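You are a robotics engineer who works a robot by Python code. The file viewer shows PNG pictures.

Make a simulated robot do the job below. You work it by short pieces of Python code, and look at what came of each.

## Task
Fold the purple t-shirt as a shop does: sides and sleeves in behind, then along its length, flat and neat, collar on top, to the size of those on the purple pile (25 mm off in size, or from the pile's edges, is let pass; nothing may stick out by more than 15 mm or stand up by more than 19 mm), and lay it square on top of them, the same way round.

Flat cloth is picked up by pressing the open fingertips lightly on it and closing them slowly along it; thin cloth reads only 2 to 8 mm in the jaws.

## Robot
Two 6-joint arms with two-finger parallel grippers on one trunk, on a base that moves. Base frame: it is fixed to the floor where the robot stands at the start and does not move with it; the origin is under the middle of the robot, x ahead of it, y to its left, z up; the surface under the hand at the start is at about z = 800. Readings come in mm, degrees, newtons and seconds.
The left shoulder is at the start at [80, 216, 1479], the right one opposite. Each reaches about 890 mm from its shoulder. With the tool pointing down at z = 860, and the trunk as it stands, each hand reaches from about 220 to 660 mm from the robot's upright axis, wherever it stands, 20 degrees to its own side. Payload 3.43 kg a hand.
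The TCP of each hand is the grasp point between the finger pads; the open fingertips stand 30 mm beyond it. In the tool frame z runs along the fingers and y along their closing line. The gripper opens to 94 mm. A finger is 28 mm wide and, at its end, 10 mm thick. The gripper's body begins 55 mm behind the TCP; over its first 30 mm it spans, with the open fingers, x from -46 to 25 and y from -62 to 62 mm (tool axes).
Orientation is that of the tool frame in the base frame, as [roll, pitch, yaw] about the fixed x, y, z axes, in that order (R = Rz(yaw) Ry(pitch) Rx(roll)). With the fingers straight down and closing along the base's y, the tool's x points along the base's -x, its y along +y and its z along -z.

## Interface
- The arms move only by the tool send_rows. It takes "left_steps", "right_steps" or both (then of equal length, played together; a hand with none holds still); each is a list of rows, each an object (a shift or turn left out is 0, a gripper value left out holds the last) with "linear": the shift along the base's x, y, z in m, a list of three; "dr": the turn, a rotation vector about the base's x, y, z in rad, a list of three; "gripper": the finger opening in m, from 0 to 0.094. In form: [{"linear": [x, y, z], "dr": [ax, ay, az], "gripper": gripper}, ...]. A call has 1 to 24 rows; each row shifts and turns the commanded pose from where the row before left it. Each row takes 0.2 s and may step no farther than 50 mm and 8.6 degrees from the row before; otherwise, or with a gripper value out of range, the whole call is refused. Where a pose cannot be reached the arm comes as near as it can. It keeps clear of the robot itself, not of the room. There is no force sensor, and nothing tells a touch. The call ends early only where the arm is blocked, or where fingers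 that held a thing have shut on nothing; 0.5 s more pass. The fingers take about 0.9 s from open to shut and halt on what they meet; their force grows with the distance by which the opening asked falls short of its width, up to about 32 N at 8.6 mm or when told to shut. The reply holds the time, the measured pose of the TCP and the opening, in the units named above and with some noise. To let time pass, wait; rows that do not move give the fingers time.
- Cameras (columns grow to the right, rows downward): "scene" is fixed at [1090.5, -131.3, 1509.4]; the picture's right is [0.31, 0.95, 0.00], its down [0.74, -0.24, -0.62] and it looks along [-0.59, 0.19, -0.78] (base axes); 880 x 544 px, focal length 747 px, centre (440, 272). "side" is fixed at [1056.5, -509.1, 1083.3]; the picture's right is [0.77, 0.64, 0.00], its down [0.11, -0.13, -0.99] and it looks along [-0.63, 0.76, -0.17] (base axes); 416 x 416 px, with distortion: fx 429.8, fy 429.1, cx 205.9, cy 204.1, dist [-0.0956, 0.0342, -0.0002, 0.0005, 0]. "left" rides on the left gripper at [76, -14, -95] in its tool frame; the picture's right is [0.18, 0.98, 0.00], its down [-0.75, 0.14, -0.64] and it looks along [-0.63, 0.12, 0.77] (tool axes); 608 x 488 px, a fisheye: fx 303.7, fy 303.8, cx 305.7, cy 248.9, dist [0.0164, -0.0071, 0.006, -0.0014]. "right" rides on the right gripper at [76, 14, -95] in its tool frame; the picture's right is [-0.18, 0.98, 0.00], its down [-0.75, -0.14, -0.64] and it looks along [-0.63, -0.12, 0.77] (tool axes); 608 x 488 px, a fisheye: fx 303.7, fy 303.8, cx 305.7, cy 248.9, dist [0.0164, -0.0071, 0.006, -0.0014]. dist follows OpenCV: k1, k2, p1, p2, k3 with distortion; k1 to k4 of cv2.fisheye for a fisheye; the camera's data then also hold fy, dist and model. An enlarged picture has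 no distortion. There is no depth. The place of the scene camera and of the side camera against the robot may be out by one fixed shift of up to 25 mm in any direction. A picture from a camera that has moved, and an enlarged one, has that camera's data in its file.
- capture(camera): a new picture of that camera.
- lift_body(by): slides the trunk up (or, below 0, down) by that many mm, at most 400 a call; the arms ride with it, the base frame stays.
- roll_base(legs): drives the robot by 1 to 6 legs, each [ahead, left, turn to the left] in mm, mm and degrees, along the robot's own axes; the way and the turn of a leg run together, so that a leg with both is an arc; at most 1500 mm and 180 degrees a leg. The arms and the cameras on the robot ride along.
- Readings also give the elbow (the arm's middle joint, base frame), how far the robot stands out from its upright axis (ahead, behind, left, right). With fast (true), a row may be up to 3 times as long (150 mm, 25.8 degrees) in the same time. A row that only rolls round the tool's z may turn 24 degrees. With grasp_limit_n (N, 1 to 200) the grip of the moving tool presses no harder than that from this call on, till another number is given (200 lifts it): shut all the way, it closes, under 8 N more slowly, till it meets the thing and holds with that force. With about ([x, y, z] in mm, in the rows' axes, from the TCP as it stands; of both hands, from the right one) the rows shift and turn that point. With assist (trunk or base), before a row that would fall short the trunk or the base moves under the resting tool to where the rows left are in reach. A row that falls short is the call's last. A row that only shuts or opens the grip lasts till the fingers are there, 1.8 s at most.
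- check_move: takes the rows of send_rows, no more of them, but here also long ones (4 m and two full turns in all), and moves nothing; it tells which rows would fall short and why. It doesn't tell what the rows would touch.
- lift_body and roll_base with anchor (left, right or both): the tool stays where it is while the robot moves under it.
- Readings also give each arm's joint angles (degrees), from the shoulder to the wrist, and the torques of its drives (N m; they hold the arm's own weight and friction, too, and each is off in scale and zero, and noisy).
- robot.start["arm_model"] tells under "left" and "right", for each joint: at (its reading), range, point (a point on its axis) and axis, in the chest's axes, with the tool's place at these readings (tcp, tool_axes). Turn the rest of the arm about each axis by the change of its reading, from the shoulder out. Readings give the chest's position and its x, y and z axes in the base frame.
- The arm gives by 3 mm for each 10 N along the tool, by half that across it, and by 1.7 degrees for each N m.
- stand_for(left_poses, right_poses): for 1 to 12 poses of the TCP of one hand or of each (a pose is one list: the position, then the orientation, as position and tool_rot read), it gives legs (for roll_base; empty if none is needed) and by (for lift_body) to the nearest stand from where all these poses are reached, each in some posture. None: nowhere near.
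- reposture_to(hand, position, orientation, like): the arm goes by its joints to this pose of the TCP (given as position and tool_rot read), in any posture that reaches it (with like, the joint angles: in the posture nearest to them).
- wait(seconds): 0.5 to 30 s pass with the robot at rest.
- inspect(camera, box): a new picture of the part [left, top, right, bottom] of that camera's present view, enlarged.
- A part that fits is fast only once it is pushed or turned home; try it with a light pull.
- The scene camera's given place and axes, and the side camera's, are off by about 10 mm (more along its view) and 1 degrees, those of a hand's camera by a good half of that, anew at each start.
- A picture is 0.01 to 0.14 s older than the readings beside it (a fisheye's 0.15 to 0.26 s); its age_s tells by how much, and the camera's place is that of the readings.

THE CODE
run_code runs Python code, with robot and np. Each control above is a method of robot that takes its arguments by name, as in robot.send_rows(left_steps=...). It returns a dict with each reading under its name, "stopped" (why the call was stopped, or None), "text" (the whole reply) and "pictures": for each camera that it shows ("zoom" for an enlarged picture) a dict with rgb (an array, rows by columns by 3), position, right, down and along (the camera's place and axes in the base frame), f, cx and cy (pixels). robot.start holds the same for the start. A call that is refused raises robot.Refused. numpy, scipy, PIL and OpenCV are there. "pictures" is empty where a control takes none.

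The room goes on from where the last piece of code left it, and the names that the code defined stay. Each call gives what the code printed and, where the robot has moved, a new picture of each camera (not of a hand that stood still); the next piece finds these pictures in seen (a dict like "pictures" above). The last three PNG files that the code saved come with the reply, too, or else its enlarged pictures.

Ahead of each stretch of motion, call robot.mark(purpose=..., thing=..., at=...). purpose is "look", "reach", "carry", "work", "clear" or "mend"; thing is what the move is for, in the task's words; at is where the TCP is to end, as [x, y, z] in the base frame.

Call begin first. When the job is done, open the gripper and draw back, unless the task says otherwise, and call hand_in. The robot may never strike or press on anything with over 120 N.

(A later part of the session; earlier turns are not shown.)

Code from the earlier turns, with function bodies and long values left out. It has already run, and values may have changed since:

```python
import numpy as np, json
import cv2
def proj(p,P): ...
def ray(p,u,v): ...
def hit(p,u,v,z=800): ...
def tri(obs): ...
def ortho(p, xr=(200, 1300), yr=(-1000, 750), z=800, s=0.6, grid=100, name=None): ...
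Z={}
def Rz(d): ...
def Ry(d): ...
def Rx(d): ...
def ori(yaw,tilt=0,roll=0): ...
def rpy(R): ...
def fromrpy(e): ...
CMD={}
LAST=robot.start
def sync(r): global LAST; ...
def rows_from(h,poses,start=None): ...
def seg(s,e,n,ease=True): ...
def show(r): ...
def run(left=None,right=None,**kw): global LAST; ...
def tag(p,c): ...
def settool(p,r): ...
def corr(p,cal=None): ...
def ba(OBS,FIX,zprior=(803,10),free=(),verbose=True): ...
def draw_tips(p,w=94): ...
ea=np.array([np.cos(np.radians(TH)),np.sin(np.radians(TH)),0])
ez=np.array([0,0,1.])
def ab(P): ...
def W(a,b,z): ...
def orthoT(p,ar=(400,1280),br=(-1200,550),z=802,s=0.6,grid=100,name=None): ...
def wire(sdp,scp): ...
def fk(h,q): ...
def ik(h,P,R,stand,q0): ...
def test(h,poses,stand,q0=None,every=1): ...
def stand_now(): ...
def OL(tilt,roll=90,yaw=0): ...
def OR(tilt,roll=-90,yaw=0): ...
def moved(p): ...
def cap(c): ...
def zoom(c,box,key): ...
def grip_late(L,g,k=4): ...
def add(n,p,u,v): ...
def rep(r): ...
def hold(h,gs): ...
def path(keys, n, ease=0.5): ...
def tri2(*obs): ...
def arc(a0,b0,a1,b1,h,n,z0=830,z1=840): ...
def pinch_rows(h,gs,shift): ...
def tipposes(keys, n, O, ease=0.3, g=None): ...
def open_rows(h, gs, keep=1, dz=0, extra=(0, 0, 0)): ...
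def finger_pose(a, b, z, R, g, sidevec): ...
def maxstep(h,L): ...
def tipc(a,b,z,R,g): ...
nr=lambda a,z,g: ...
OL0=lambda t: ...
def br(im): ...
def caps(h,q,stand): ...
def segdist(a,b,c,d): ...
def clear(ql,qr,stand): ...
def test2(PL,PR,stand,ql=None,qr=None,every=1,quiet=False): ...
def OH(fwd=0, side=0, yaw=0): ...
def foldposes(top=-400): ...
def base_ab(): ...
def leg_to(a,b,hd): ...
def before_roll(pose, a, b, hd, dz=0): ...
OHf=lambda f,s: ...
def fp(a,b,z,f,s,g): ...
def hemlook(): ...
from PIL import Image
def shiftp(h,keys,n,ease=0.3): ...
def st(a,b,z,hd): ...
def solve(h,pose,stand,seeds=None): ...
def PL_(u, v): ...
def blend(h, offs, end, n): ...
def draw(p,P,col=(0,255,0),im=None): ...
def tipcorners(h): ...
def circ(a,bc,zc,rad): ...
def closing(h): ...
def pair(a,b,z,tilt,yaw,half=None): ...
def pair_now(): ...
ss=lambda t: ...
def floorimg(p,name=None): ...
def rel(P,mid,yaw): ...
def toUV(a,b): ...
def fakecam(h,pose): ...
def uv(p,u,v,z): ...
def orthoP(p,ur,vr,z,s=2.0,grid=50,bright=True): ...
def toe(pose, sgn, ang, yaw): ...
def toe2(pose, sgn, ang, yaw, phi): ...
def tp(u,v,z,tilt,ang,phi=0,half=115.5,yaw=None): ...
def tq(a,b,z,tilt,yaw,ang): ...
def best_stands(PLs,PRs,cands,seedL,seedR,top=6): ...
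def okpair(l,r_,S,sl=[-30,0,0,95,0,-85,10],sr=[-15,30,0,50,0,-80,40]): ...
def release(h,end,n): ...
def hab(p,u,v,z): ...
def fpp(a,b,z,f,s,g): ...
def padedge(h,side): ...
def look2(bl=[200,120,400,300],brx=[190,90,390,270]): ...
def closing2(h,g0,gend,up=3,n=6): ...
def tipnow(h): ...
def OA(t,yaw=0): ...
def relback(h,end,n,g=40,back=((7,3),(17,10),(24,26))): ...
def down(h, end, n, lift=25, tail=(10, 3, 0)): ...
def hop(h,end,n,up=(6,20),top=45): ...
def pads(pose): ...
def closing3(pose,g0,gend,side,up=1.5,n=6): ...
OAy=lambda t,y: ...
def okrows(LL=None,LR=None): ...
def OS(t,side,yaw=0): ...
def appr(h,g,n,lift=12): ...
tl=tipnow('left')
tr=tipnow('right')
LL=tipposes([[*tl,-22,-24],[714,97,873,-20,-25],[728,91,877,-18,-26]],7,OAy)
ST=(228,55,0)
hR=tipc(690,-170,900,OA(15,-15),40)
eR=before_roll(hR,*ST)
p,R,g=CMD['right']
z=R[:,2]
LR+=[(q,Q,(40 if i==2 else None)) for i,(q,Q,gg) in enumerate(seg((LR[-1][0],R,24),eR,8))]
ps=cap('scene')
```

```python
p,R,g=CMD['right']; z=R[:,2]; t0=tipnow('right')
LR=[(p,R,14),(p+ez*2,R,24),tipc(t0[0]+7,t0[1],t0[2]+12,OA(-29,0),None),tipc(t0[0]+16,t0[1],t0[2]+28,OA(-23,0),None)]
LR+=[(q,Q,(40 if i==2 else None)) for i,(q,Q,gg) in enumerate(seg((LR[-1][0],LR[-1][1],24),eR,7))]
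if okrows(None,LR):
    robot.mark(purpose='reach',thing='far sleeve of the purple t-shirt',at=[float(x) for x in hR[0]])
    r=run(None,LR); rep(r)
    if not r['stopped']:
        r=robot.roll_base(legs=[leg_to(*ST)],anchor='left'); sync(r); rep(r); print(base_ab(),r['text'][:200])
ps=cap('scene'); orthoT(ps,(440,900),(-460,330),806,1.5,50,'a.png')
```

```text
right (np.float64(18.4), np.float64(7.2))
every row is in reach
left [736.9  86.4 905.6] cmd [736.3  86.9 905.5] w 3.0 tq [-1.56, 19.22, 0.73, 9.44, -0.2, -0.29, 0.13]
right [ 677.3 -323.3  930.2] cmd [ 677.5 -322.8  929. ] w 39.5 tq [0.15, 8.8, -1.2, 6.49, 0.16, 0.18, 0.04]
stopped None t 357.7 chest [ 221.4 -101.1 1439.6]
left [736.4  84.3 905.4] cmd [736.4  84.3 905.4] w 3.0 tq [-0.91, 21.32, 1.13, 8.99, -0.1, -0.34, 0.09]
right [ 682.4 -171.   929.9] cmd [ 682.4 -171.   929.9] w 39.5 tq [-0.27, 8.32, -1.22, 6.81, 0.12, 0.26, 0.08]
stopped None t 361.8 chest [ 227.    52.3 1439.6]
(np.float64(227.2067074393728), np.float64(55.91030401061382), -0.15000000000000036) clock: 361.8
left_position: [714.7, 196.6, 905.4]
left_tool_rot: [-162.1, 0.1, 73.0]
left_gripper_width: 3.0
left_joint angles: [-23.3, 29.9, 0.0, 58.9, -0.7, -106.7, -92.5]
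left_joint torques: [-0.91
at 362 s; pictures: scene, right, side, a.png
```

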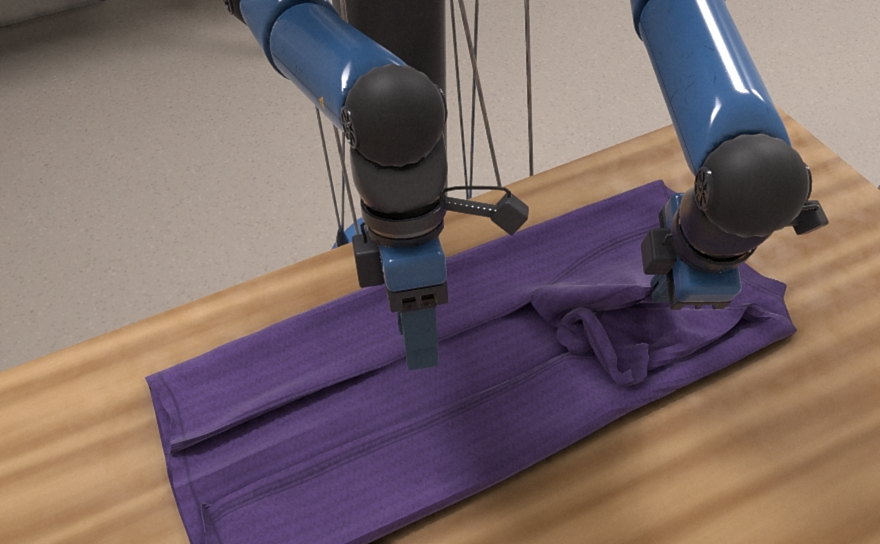

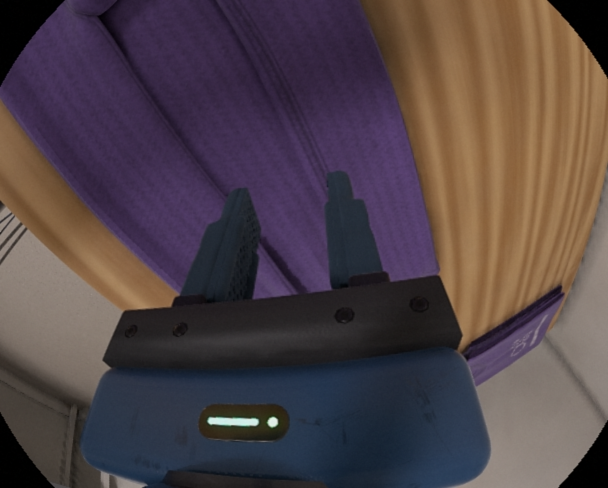

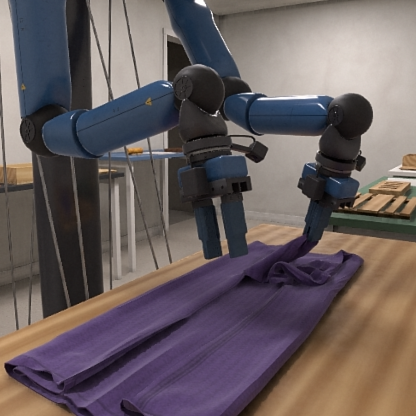

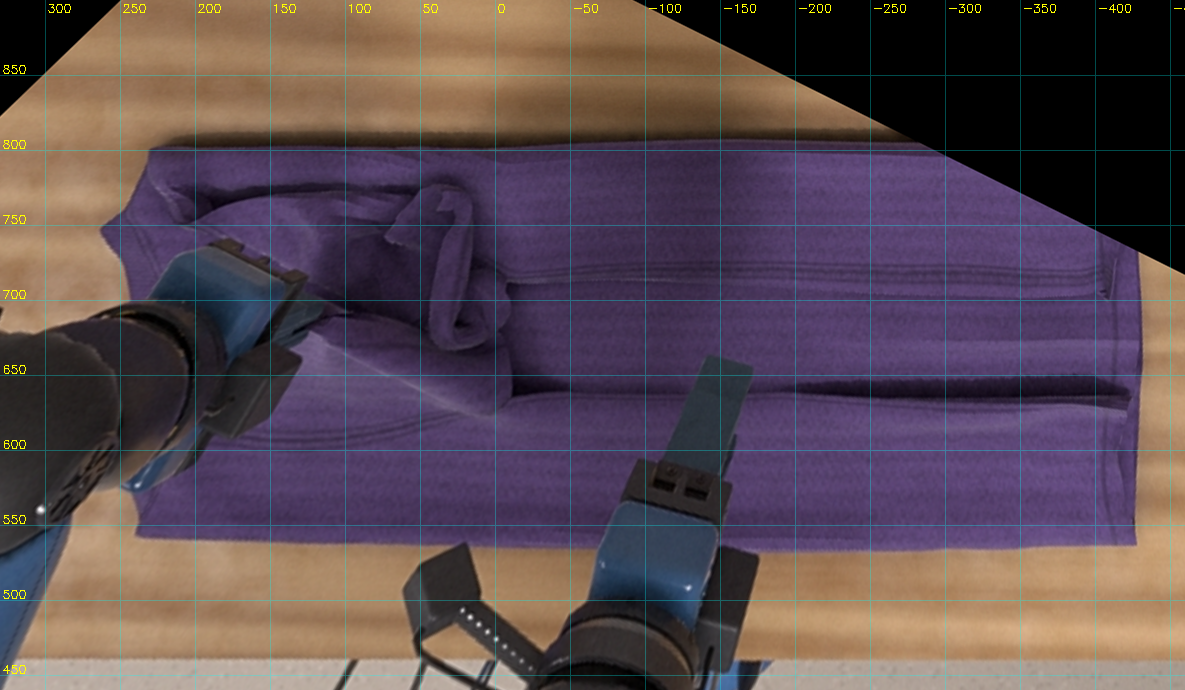

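```python
for h in('left','right'): CMD[h]=(CMD[h][0]+W(0,2.5,0),CMD[h][1],CMD[h][2])
tl=tipnow('left'); tr=tipnow('right')
LL=tipposes([[*tl,-18,0,-26],[668,92,912,-10,10,-18],[575,86,912,0,28,-8],[482,78,876,5,46,0]],14,OS)
LR=tipposes([[*tr,15,0,-15],[700,-140,900,20,0,-18],[715,-55,892,29,0,-23],[728,56,872,40,0,-28]],14,OS)
okrows(LL,LR); o=test2(LL,LR,stand_now(),every=2)
for lay in [tipc(600,82,824,OS(10,-22,20),0),tipc(600,82,824,OS(15,-15,20),0),tipc(600,82,824,OS(20,-25,10),0)]:
    test2([LL[-1]],[lay],stand_now(),o[1],o[2])
```

```text
left (np.float64(25.7), np.float64(6.4))
right (np.float64(25.0), np.float64(2.7))
every row is in reach
[729.  88. 914.] [ 683. -167.  930.] err 0.0 0.0 [ -23.   27.   65.    1. -109.  -92.] [ -2.  -4. 110.  -5. -91. 107.] clear (102, 94, 143)
[706.  91. 932.] [ 686. -156.  929.] err 0.0 0.0 [ -22.   21.   78.    5. -113.  -89.] [ -5.  -5. 110.  -6. -89. 110.] clear (93, 93, 158)
[674.  95. 941.] [ 690. -136.  928.] err 0.0 0.0 [ -20.   13.   91.   11. -114.  -85.] [ -9.  -5. 110.  -9. -87. 116.] clear (76, 92, 154)
[629.  98. 940.] [ 696. -100.  925.] err 0.0 0.0 [ -17.    3.  104.   20. -109.  -80.] [-17.  -5. 108. -14. -84. 126.] clear (50, 92, 145)
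[578. 100. 939.] [701. -51. 918.] err 0.0 0.0 [ -14.   -9.  114.   28. -100.  -78.] [-27.  -3. 103. -22. -81. 139.] clear (41, 90, 133)
[534. 100. 927.] [706.  -2. 910.] err 0.0 0.0 [-12. -20. 118.  35. -89. -79.] [-35.   1.  96. -29. -80. 151.] clear (38, 84, 118)
[495. 100. 907.] [710.  45. 900.] err 0.0 0.0 [ -9. -28. 116.  43. -79. -85.] [-43.   6.  87. -36. -80. 162.] clear (31, 74, 101)
[479.  99. 897.] [711.  65. 895.] err 0.0 0.0 [ -8. -31. 115.  46. -75. -89.] [-45.   9.  82. -39. -80. 167.] clear (33, 69, 84)
[479.  99. 897.] [599.  70. 851.] err 0.0 0.0 [ -8. -31. 115.  46. -75. -89.] [-28.  -5.  95.  21. -77.  97.] clear (19, 86, 79)
[479.  99. 897.] [595.  72. 852.] err 0.0 0.0 [ -8. -31. 115.  46. -75. -89.] [-34.  -7.  98.  11. -73. 104.] clear (-5, 86, 79)
[479.  99. 897.] [592.  68. 850.] err 0.0 0.0 [ -8. -31. 115.  46. -75. -89.] [-31. -13. 100.  17. -59. 111.] clear (10, 86, 66)
at 362 s; pictures: scene, side
```

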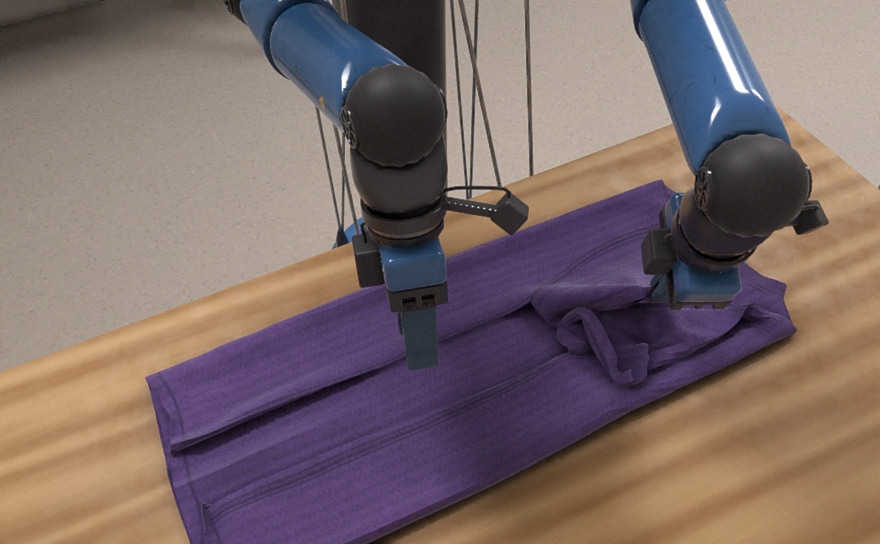

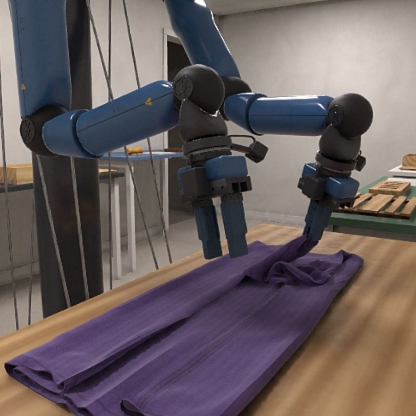

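```python
robot.mark(purpose='work',thing='sleeves of the purple t-shirt',at=[float(x) for x in LL[-1][0]])
r=run(LL,LR); rep(r)
S=zoom('scene',[480,200,800,398],'S'); Image.fromarray(br(S['rgb'])).save('a.png')
pr=zoom('right',[170,60,410,300],'Ra'); Image.fromarray(br(pr['rgb'])).save('b.png')
pd=zoom('side',[200,210,350,360],'D'); Image.fromarray(cv2.resize(br(pd['rgb']),(832,832),interpolation=cv2.INTER_CUBIC)).save('c.png')
```

```text
left [479.5  97.7 897.5] cmd [479.4  99.5 896.8] w 3.0 tq [-1.4, -0.39, 0.94, 9.87, 0.49, -0.04, 0.17]
right [710.7  63.7 895.2] cmd [711.   65.1 895. ] w 39.5 tq [-0.65, 12.55, -1.21, 6.64, -0.68, 0.16, 0.12]
stopped None t 365.2 chest [ 227.    53.1 1439.6]
at 365 s; pictures: scene, right, left, side, a.png, b.png, c.png
```

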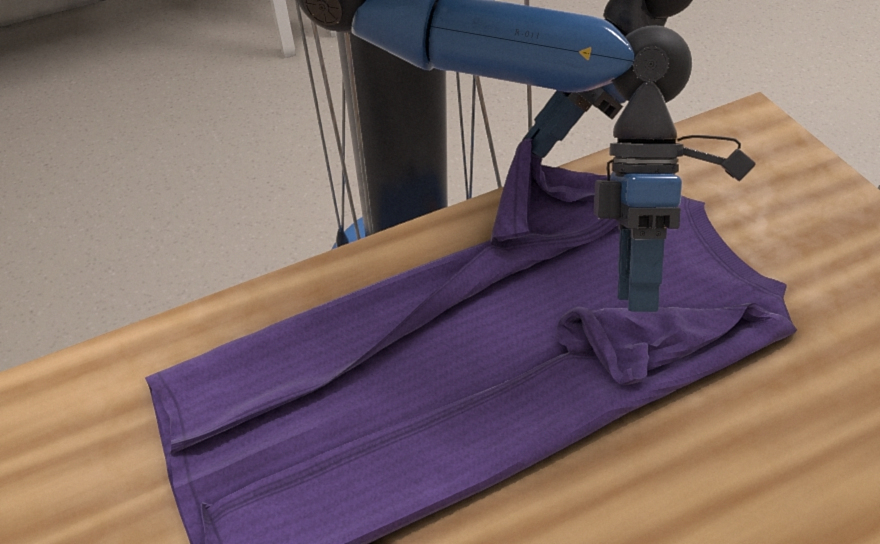

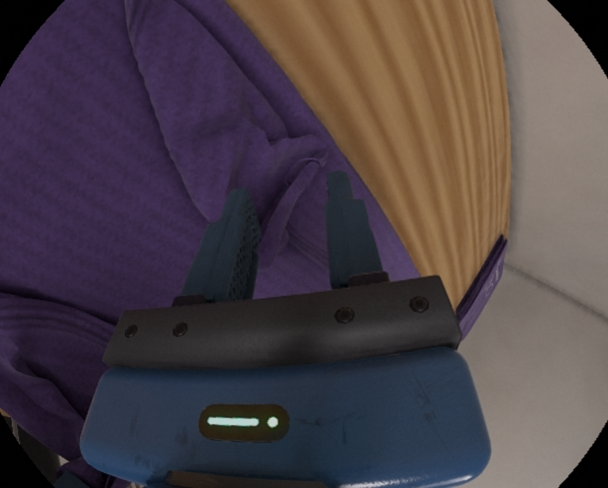

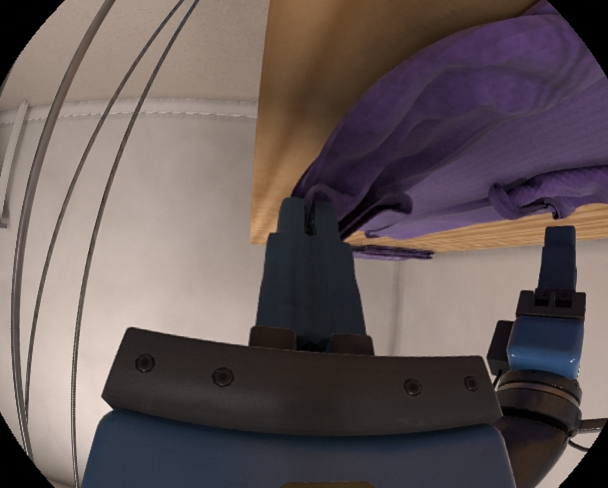

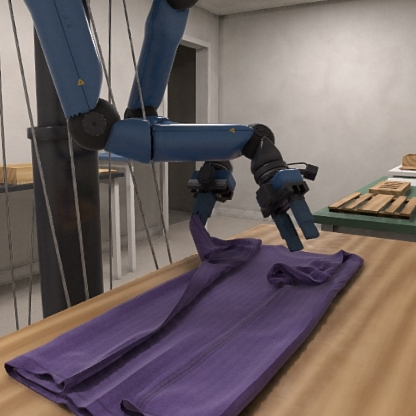

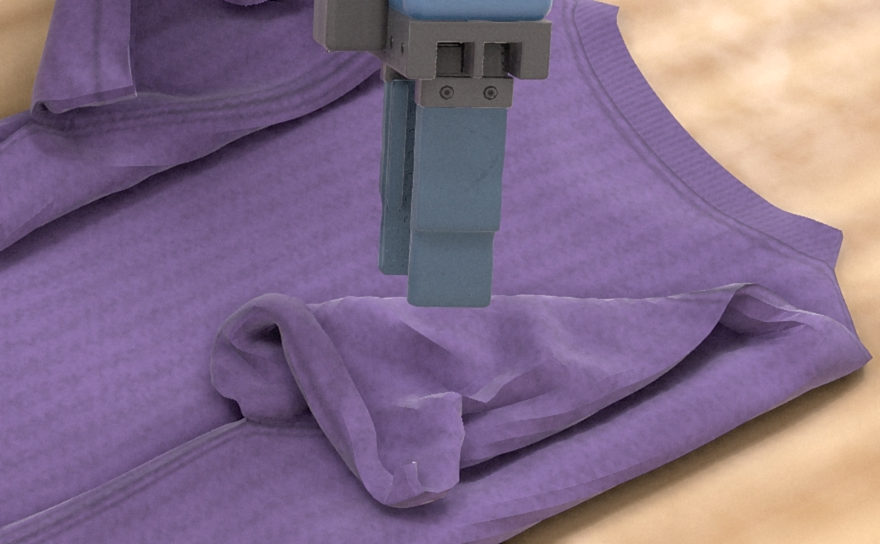

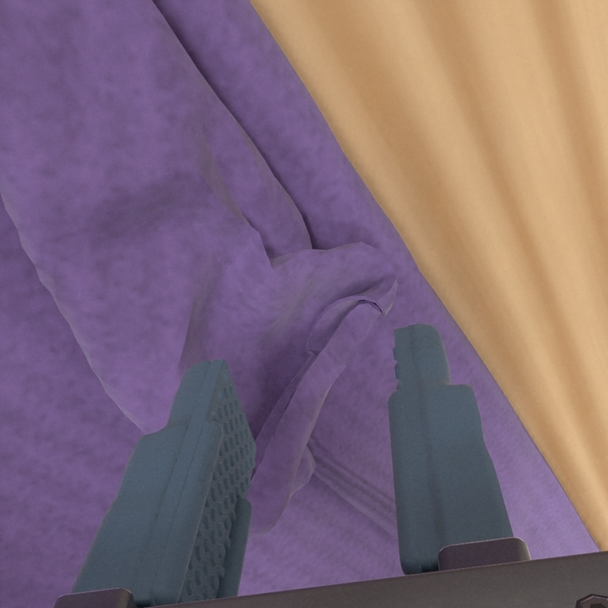

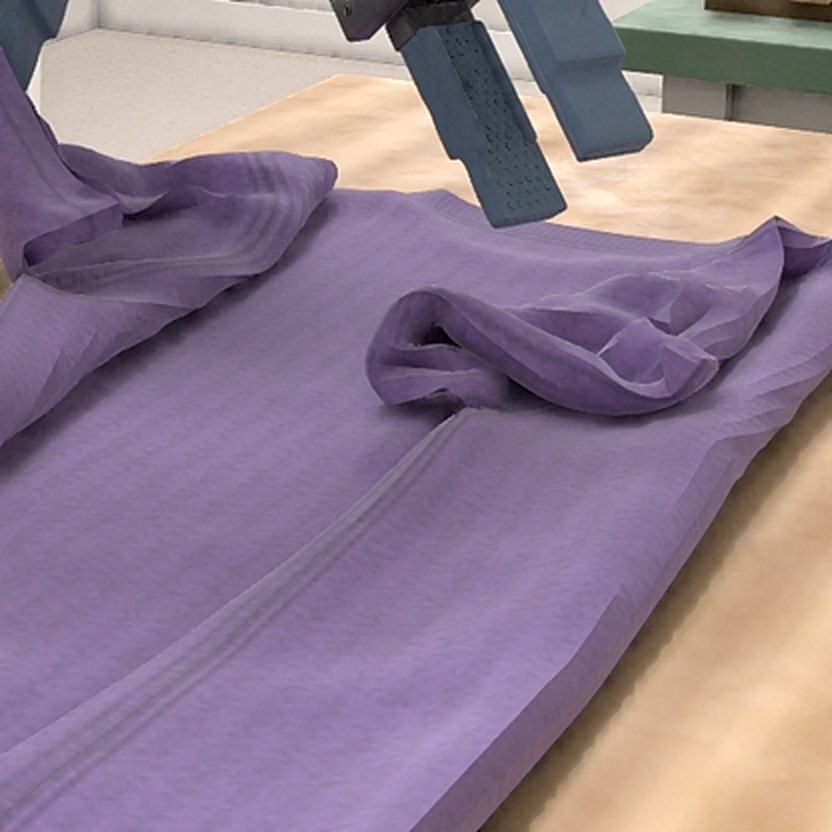

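```python
pr=zoom('right',[255,135,345,225],'Rz'); 
def enh(im):
    im=im.astype(float); g=im.mean(2); lo,hi=np.percentile(g,[1,90]); return np.clip((im-lo*0.8)/(hi-lo*0.8)*150+10,0,255).astype(np.uint8)
pl=zoom('left',[485,150,595,260],'Lz')
Image.fromarray(np.hstack([enh(pr['rgb']),enh(pl['rgb'])])).save('a.png')
S2=zoom('scene',[560,305,700,392],'S2'); Image.fromarray(enh(S2['rgb'])).save('b.png')
pd=zoom('side',[262,245,340,323],'D2'); Image.fromarray(cv2.resize(enh(pd['rgb']),(832,832),interpolation=cv2.INTER_CUBIC)).save('c.png')
```

```text
at 365 s; pictures: a.png, b.png, c.png
```

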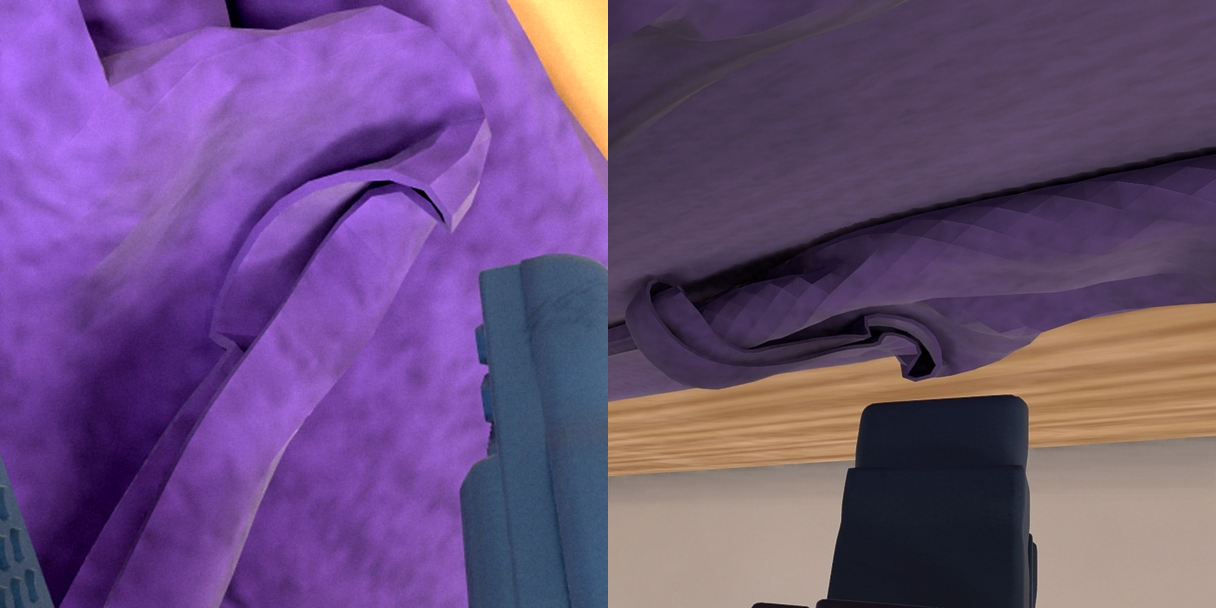

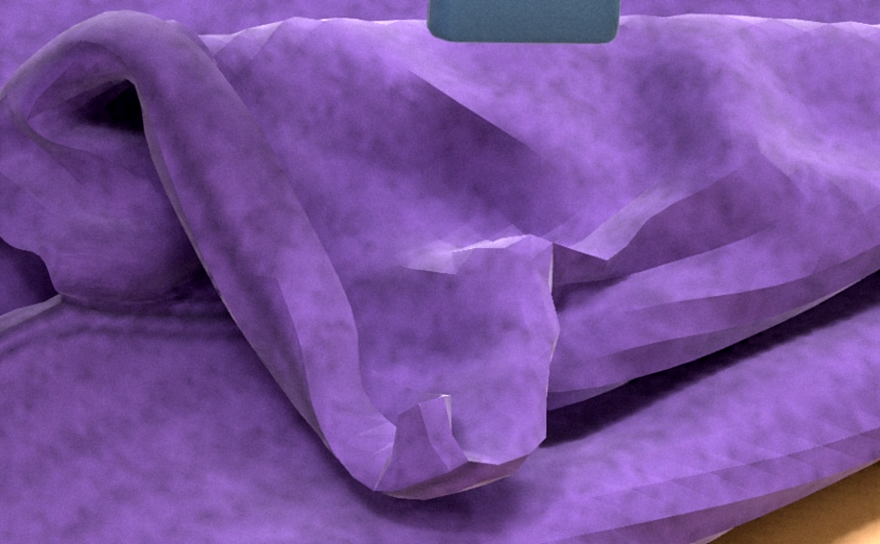

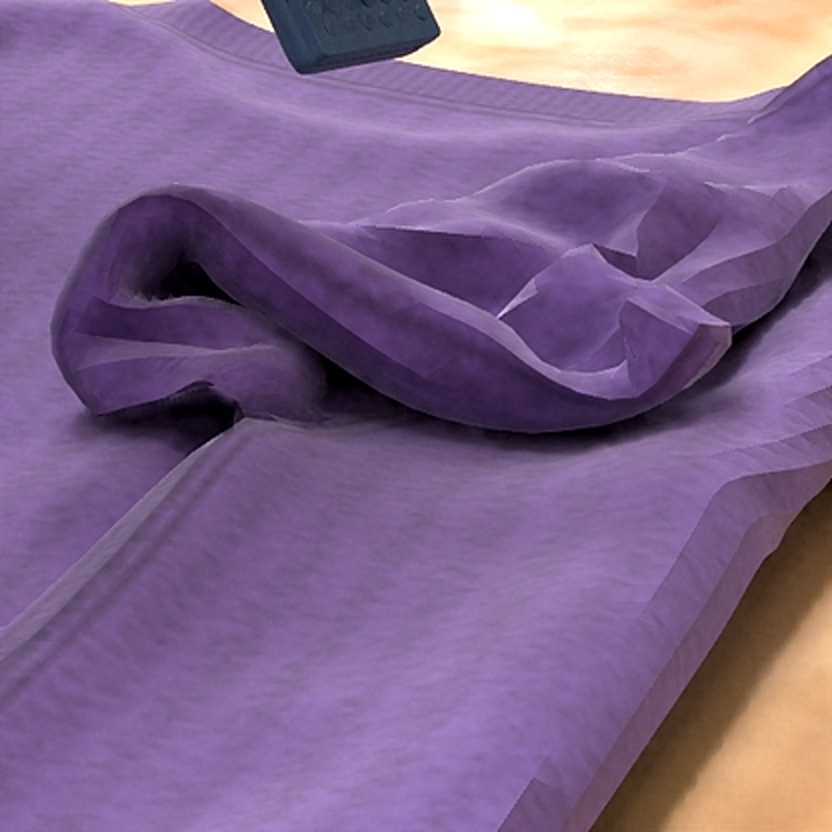

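```python
Rz_=Z['Rz']; S2=Z['S2']; Lz=Z['Lz']; D2=Z['D2']
print('T',tri2((Rz_,450,228),(S2,447,397)),tri2((Rz_,450,228),(Lz,300,378)),tri2((Rz_,450,228),(S2,447,397),(D2,315,149)))
print('c2',tri2((Rz_,486,122),(S2,468,463),(D2,364,163)))
print('c3',tri2((Rz_,380,8),(S2,545,440)))
print('band',tri2((Rz_,217,340),(Lz,258,318)))
for u,v in [(330,130),(280,190),(400,100)]: print(hab(Rz_,u,v,816),hab(Rz_,u,v,820))
```

```text
T (array([770.5,  23.1, 836.6]), [2.7, 2.7]) (array([769.1,  17.3, 833.8]), [1.4, 1.4]) (array([770.8,  22.9, 835.1]), [3.2, 2.7, 1.4])
c2 (array([783.8,  22.7, 831.8]), [2.7, 1.1, 3.7])
c3 (array([781.9,  38.9, 826.1]), [0.7, 0.7])
band (array([745.2,  21.7, 817.3]), [1.2, 1.2])
[772.0, 27.0] [771.0, 30.0]
[763.0, 27.0] [762.0, 30.0]
[782.0, 21.0] [780.0, 24.0]
at 365 s; pictures: none, as the robot has not moved
```

```python
gR=finger_pose(765,31,819.5,OA(16,-31),34,-ea)
s=seg(CMD['right'],(gR[0]+ez*24,gR[1],34),5)
LR=[(q,Q,(34 if i==1 else None)) for i,(q,Q,gg) in enumerate(s)]+[(gR[0]+ez*10,gR[1],None),(gR[0]+ez*2,gR[1],None),(gR[0],gR[1],None)]
o=test2([CMD['left']]*len(LR),LR,stand_now(),every=2)
Image.fromarray(draw(Z['Ra'],pads(gR))).save('a.png')
if okrows(None,LR):
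    robot.mark(purpose='reach',thing='far cuff of the purple t-shirt',at=[float(x) for x in gR[0]])
    r=run(None,LR); rep(r)
    pr=zoom('right',[210,120,370,280],'Rb'); Image.fromarray(br(pr['rgb'])).save('b.png')
    pd=zoom('side',[262,235,350,323],'D2'); Image.fromarray(cv2.resize(br(pd['rgb']),(832,832),interpolation=cv2.INTER_CUBIC)).save('c.png')
```

```text
[479.  99. 897.] [720.  59. 892.] err 0.0 0.0 [ -8. -31. 115.  46. -75. -89.] [-42.  10.  81. -35. -80. 164.] clear (50, 74, 84)
[479.  99. 897.] [749.  41. 884.] err 0.0 0.0 [ -8. -31. 115.  46. -75. -89.] [-34.  14.  78. -23. -81. 155.] clear (99, 86, 84)
[479.  99. 897.] [772.  27. 877.] err 0.0 0.0 [ -8. -31. 115.  46. -75. -89.] [-28.  19.  71. -14. -82. 150.] clear (135, 86, 84)
[479.  99. 897.] [772.  27. 855.] err 0.0 0.0 [ -8. -31. 115.  46. -75. -89.] [-28.  20.  66. -14. -78. 151.] clear (129, 86, 84)
[479.  99. 897.] [772.  27. 853.] err 0.0 0.0 [ -8. -31. 115.  46. -75. -89.] [-28.  20.  66. -14. -77. 151.] clear (128, 86, 83)
right (np.float64(18.4), np.float64(6.0))
every row is in reach
left [479.6  97.9 897. ] cmd [479.4  99.5 896.8] w 3.0 tq [-1.18, -0.92, 0.96, 9.66, 0.51, 0.11, 0.13]
right [772.3  24.8 852.8] cmd [771.9  26.8 853. ] w 33.8 tq [-0.36, 14.9, -1.3, 6.67, -0.17, 0.19, 0.11]
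stopped None t 367.3 chest [ 227.1   53.2 1439.6]
at 367 s; pictures: scene, right, side, a.png, b.png, c.png
```

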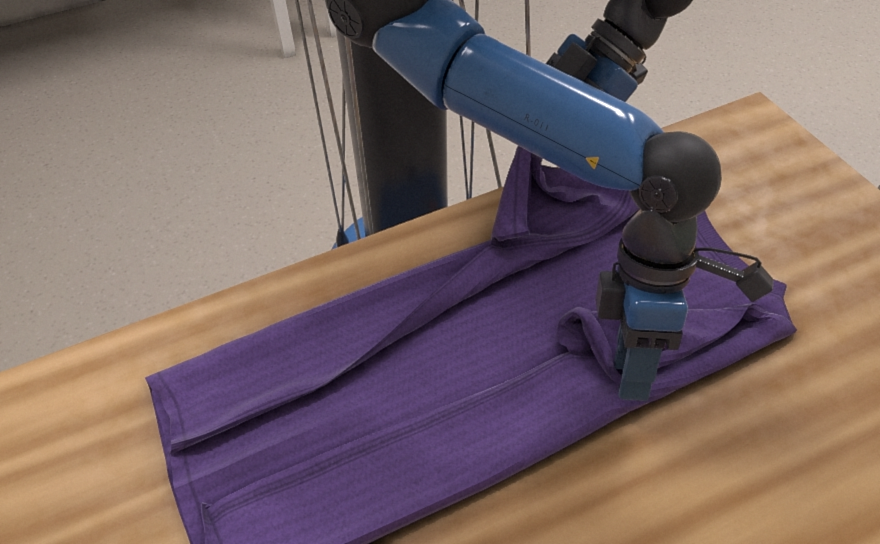

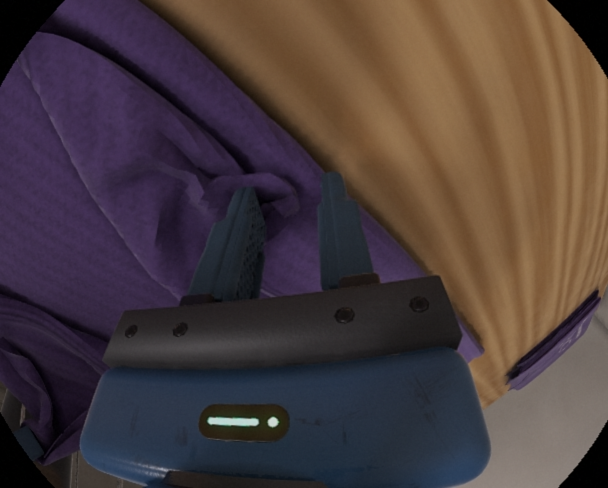

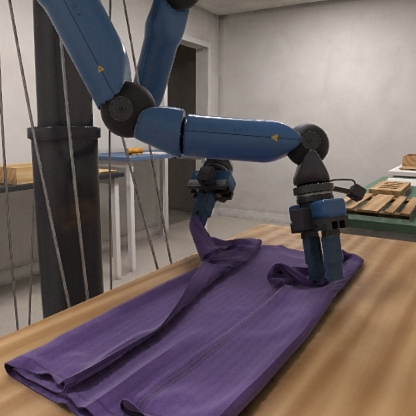

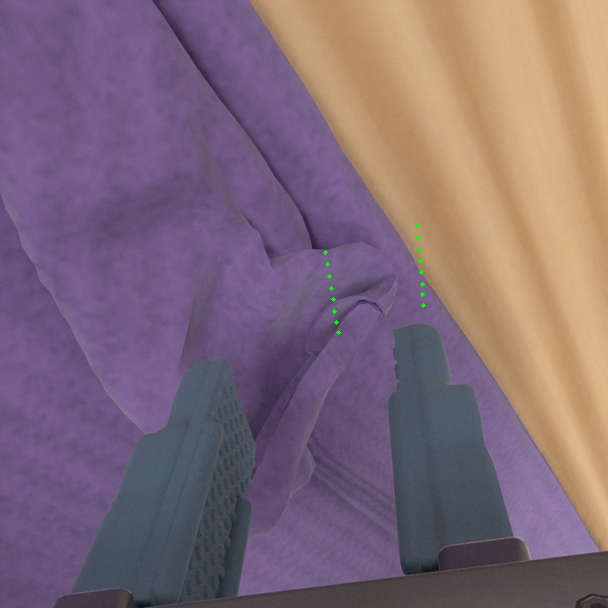

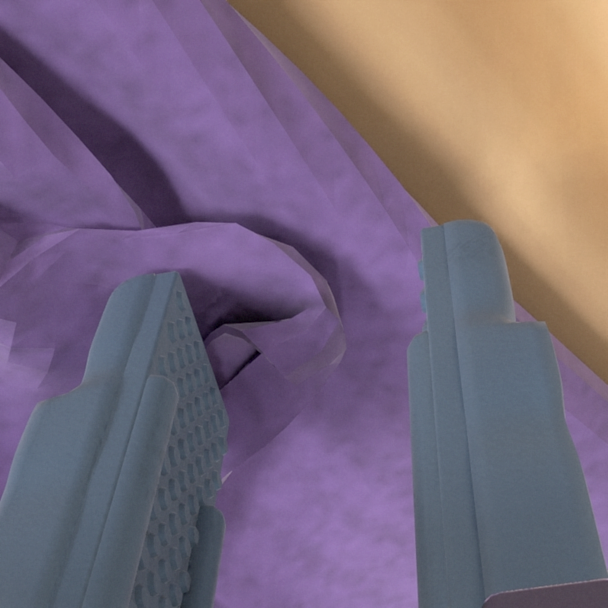

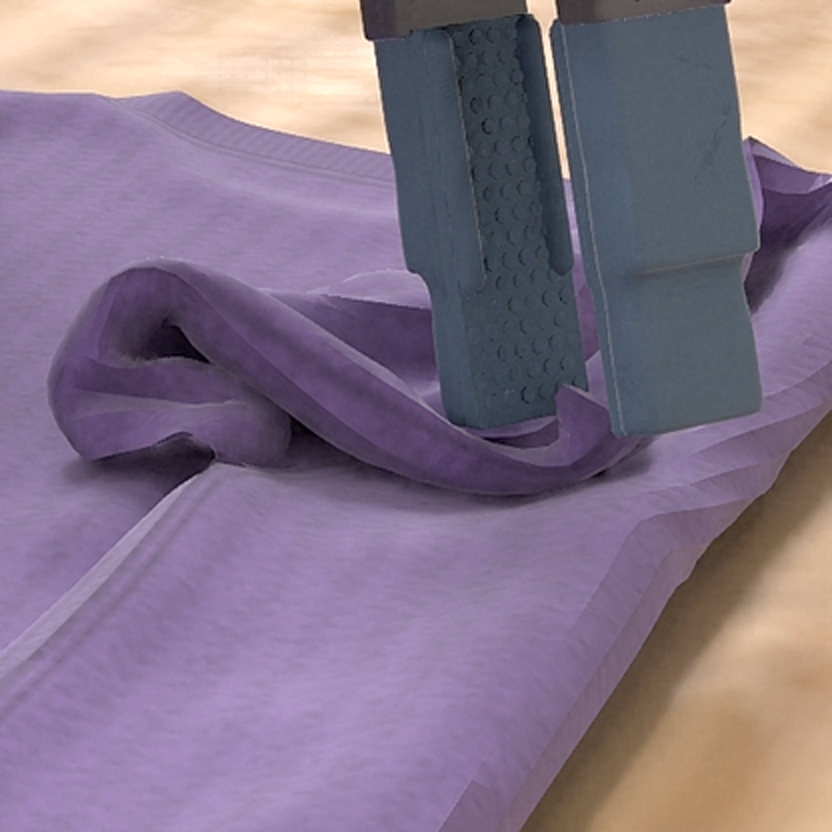

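```python
gR=finger_pose(767,30,815,OA(9,-44),34,-ea)
LR=[(q,Q,None) for q,Q,gg in seg(CMD['right'],gR,3)]+closing3(gR,34,5,-ea,up=0.5,n=5)
if okrows(None,LR):
    r=run(None,LR); rep(r); print(tipnow('right'))
    pr=zoom('right',[210,120,370,280],'Rb'); Image.fromarray(br(pr['rgb'])).save('b.png')
    pd=zoom('side',[262,235,350,323],'D2'); Image.fromarray(cv2.resize(br(pd['rgb']),(832,832),interpolation=cv2.INTER_CUBIC)).save('c.png')
```

```text
right (np.float64(3.5), np.float64(6.0))
every row is in reach
left [479.5  97.9 897. ] cmd [479.4  99.5 896.8] w 3.0 tq [-1.14, -0.97, 0.7, 9.94, 0.53, 0.08, 0.09]
right [765.6  29.6 845.3] cmd [765.4  31.5 845.5] w 3.0 tq [-0.39, 16.58, -1.3, 6.31, 0.03, 0.07, 0.07]
stopped None t 370.4 chest [ 227.    53.2 1439.6]
[768.77620883  28.28473507 815.89108616]
at 370 s; pictures: scene, right, side, b.png, c.png
```

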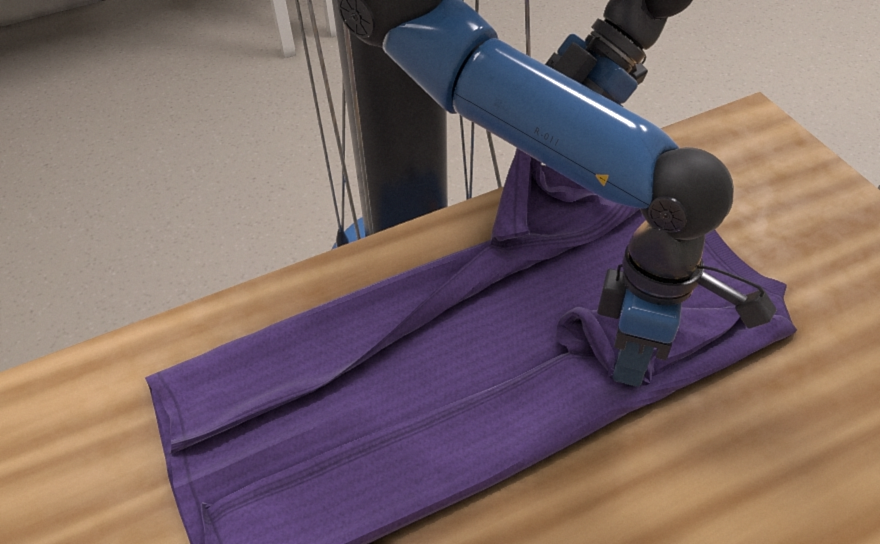

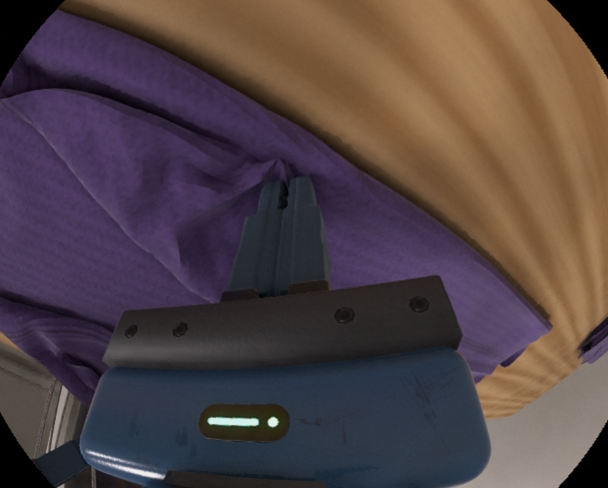

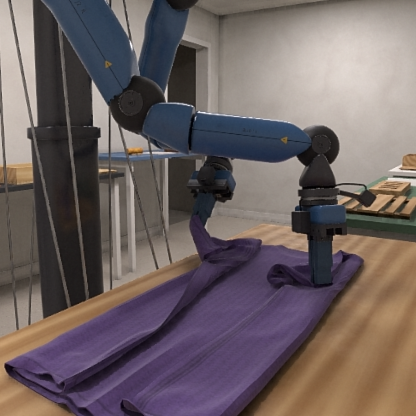

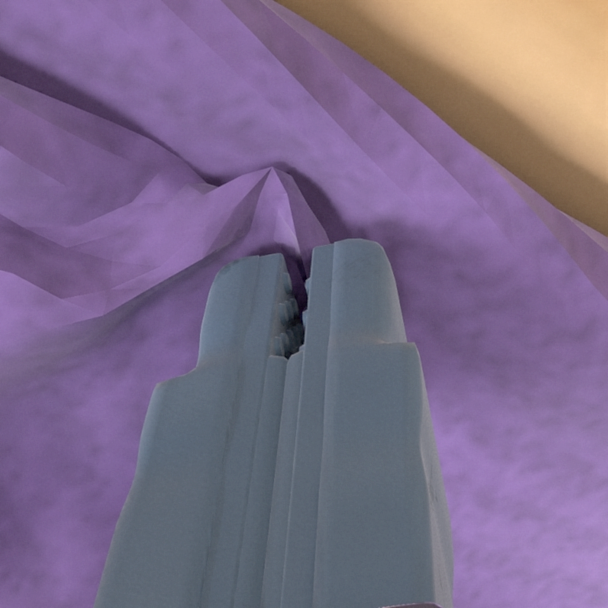

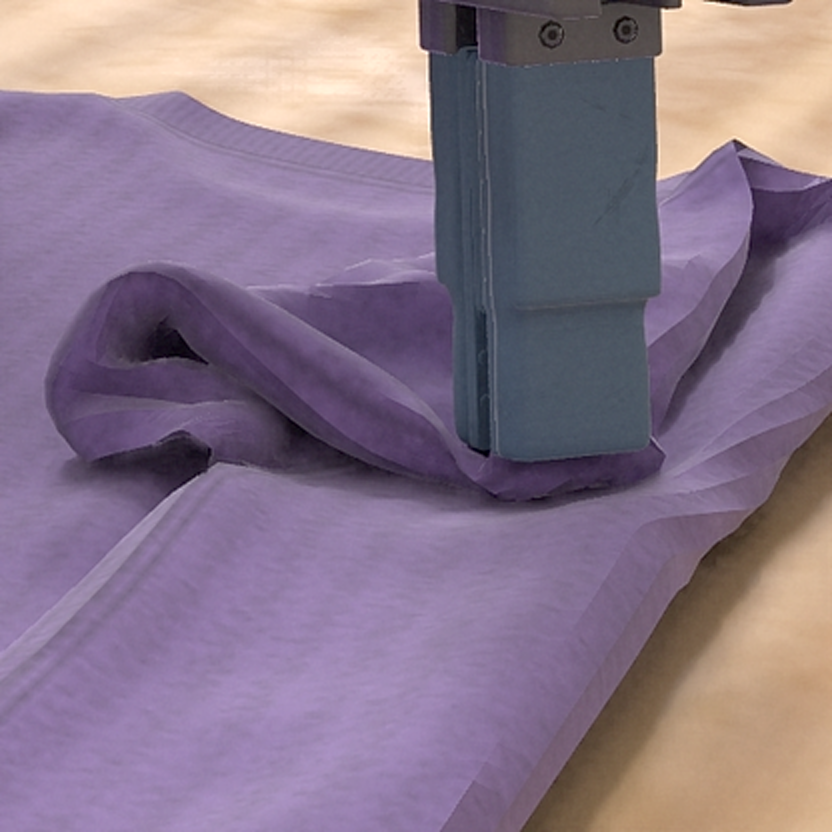

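```python
tr=tipnow('right')
LR=tipposes([[*tr,9,0,-44],[760,34,862,10,-3,-36],[706,56,905,10,-10,-22],[648,73,884,11,-17,-6],[607,80,848,12,-22,6]],14,OS)
o=test2([CMD['left']]*len(LR),LR,stand_now(),every=3)
if okrows(None,LR) and min(x[1] for x in o[0])>12:
    robot.mark(purpose='work',thing='far sleeve of the purple t-shirt',at=[float(x) for x in LR[-1][0]])
    r=run(None,LR); rep(r); print(tipnow('right'))
    pr=zoom('right',[190,60,470,340],'Rb'); Image.fromarray(br(pr['rgb'])).save('b.png')
    pd=zoom('side',[200,210,350,360],'D'); Image.fromarray(cv2.resize(br(pd['rgb']),(832,832),interpolation=cv2.INTER_CUBIC)).save('c.png')
    ps=cap('scene'); orthoT(ps,(440,900),(-460,330),806,1.5,50,'a.png')
```

```text
[479.  99. 897.] [765.  32. 856.] err 0.0 0.0 [ -8. -31. 115.  46. -75. -89.] [-27.  22.  64.  -9. -82. 160.] clear (139, 86, 84)
[479.  99. 897.] [754.  36. 893.] err 0.0 0.0 [ -8. -31. 115.  46. -75. -89.] [-27.  17.  77.  -7. -87. 153.] clear (143, 86, 84)
[479.  99. 897.] [699.  53. 934.] err 0.0 0.0 [ -8. -31. 115.  46. -75. -89.] [-30.   7.  98.  -2. -91. 142.] clear (97, 86, 84)
[479.  99. 897.] [643.  65. 913.] err 0.0 0.0 [ -8. -31. 115.  46. -75. -89.] [-31.  -2. 104.   6. -83. 129.] clear (62, 86, 84)
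[479.  99. 897.] [609.  68. 885.] err 0.0 0.0 [ -8. -31. 115.  46. -75. -89.] [-31.  -8. 104.  13. -76. 118.] clear (39, 86, 84)
[479.  99. 897.] [602.  68. 875.] err 0.0 0.0 [ -8. -31. 115.  46. -75. -89.] [-30.  -9. 103.  15. -74. 115.] clear (30, 86, 84)
right (np.float64(27.4), np.float64(5.8))
every row is in reach
left [479.5  97.9 897. ] cmd [479.4  99.5 896.8] w 3.0 tq [-1.39, -1.14, 0.79, 9.78, 0.49, 0.1, 0.12]
right [602.   66.  875.6] cmd [601.9  68.4 875.2] w 2.7 tq [-0.6, 7.12, -1.29, 6.73, 0.41, 0.41, 0.12]
stopped None t 373.6 chest [ 227.    53.1 1439.7]
[607.  80. 848.]
at 374 s; pictures: scene, right, side, b.png, c.png, a.png
```

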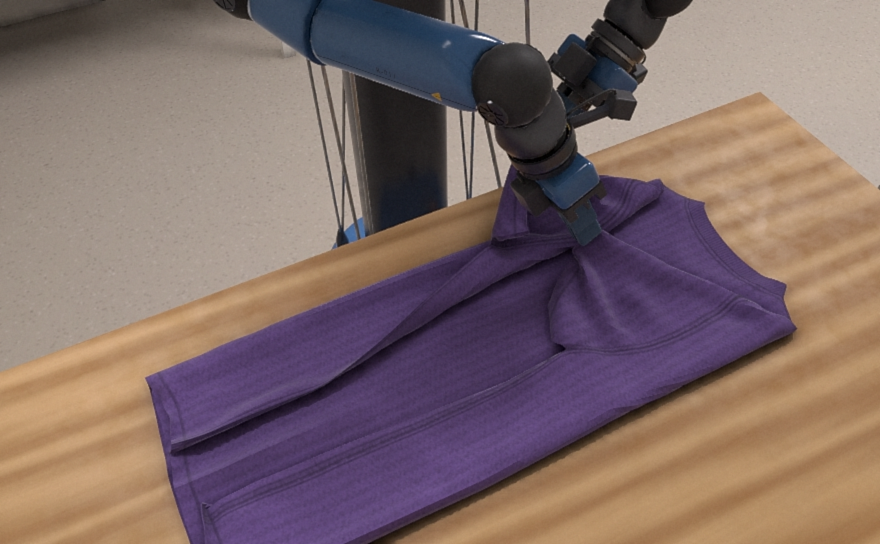

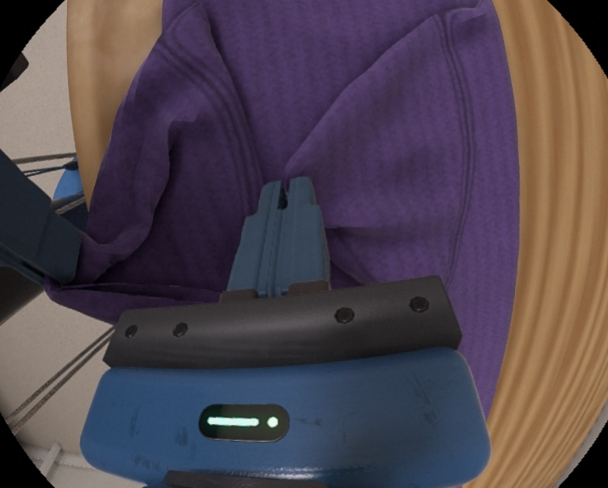

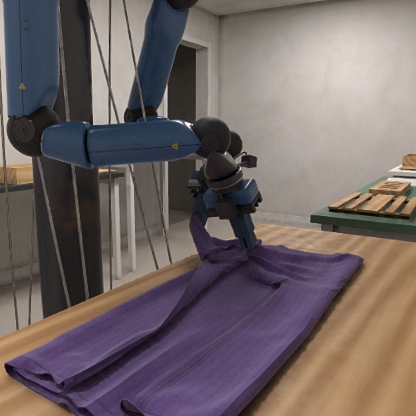

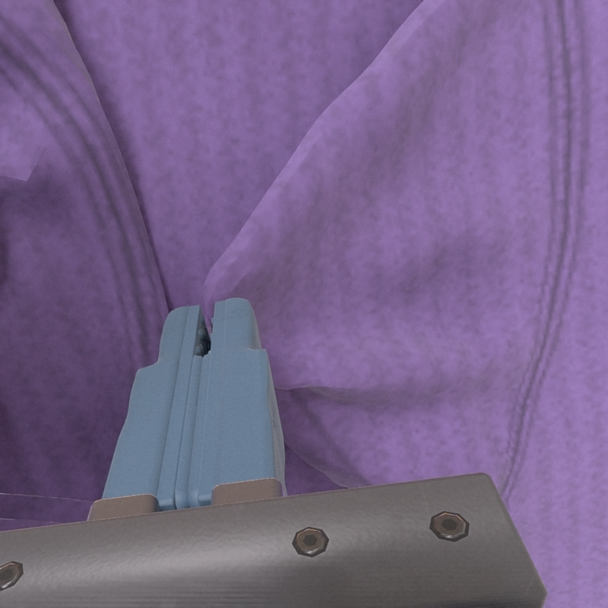

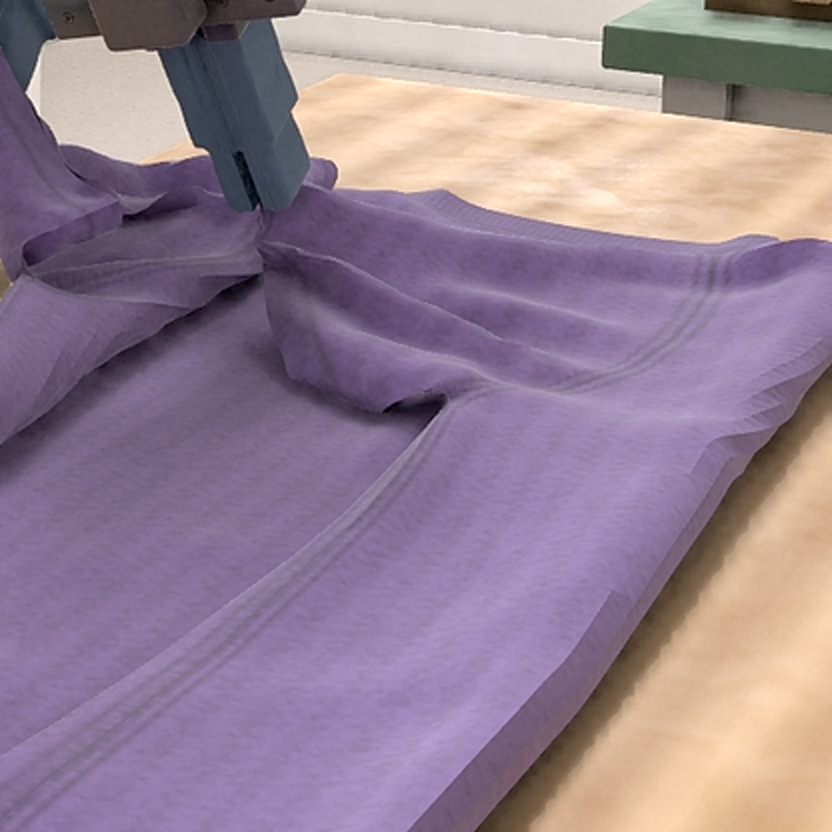

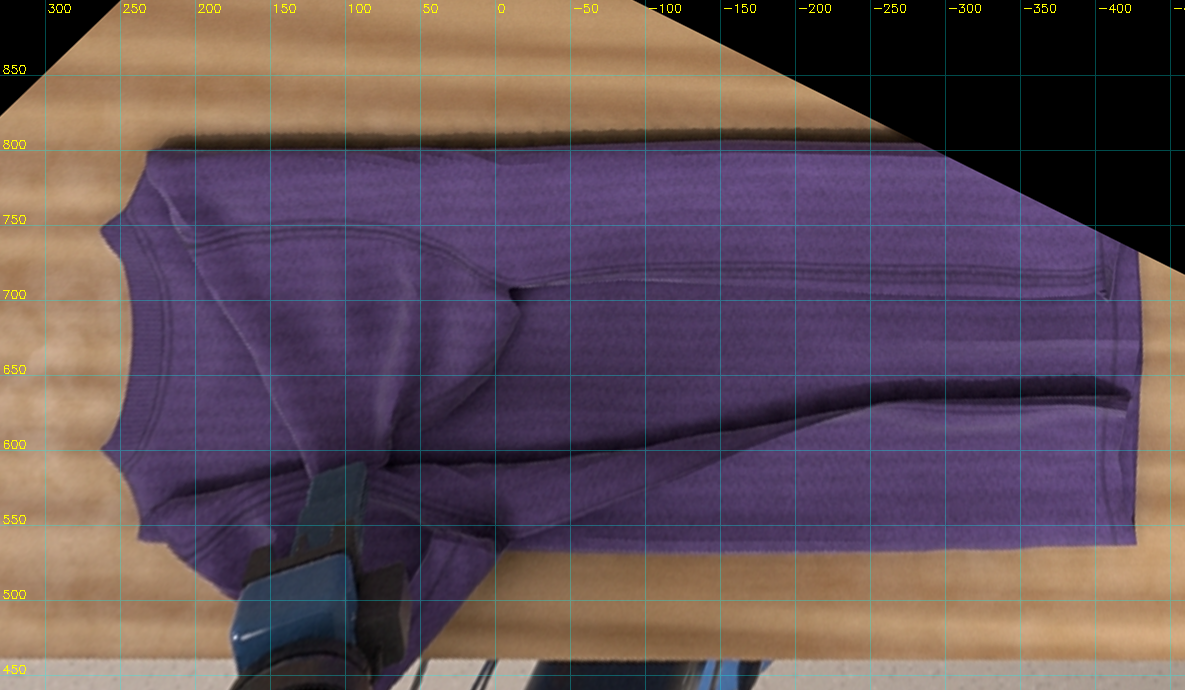

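```python
tr=tipnow('right'); tl=tipnow('left')
LR=tipposes([[*tr,12,-22,6],[601,85,832,17,-20,10],[598,88,817,22,-18,13]],5,OS)
LL=tipposes([[*tl,5,46,0],[472,80,877,5,47,0],[466,82,877,5,48,0]],5,OS)
o=test2(LL,LR,stand_now(),every=2)
if okrows(LL,LR) and min(x[1] for x in o[0])>8:
    r=run(LL,LR); rep(r); print(tipnow('right'))
    pr=zoom('right',[190,60,470,340],'Rb'); pl=zoom('left',[380,60,600,280],'Lz'); Image.fromarray(np.hstack([br(pr['rgb']),br(pl['rgb'])[::-1,::-1]])).save('b.png')
    pd=zoom('side',[200,210,350,360],'D'); Image.fromarray(cv2.resize(br(pd['rgb']),(832,832),interpolation=cv2.INTER_CUBIC)).save('c.png')
    S=zoom('scene',[480,200,800,398],'S'); Image.fromarray(br(S['rgb'])).save('a.png')
```

```text
[475. 100. 897.] [599.  71. 870.] err 0.0 0.0 [ -8. -32. 115.  47. -75. -90.] [-32.  -9. 102.  14. -72. 115.] clear (24, 85, 84)
[468. 102. 897.] [593.  75. 855.] err 0.0 0.0 [ -6. -33. 115.  48. -75. -91.] [-35. -11. 101.  11. -65. 114.] clear (10, 84, 77)
[463. 104. 897.] [589.  77. 843.] err 0.0 0.0 [ -5. -34. 115.  49. -75. -93.] [-37. -12.  99.   7. -60. 115.] clear (1, 82, 61)
left (np.float64(4.3), np.float64(0.5))
right (np.float64(8.0), np.float64(2.5))
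every row is in reach
at 374 s; pictures: scene, side
```

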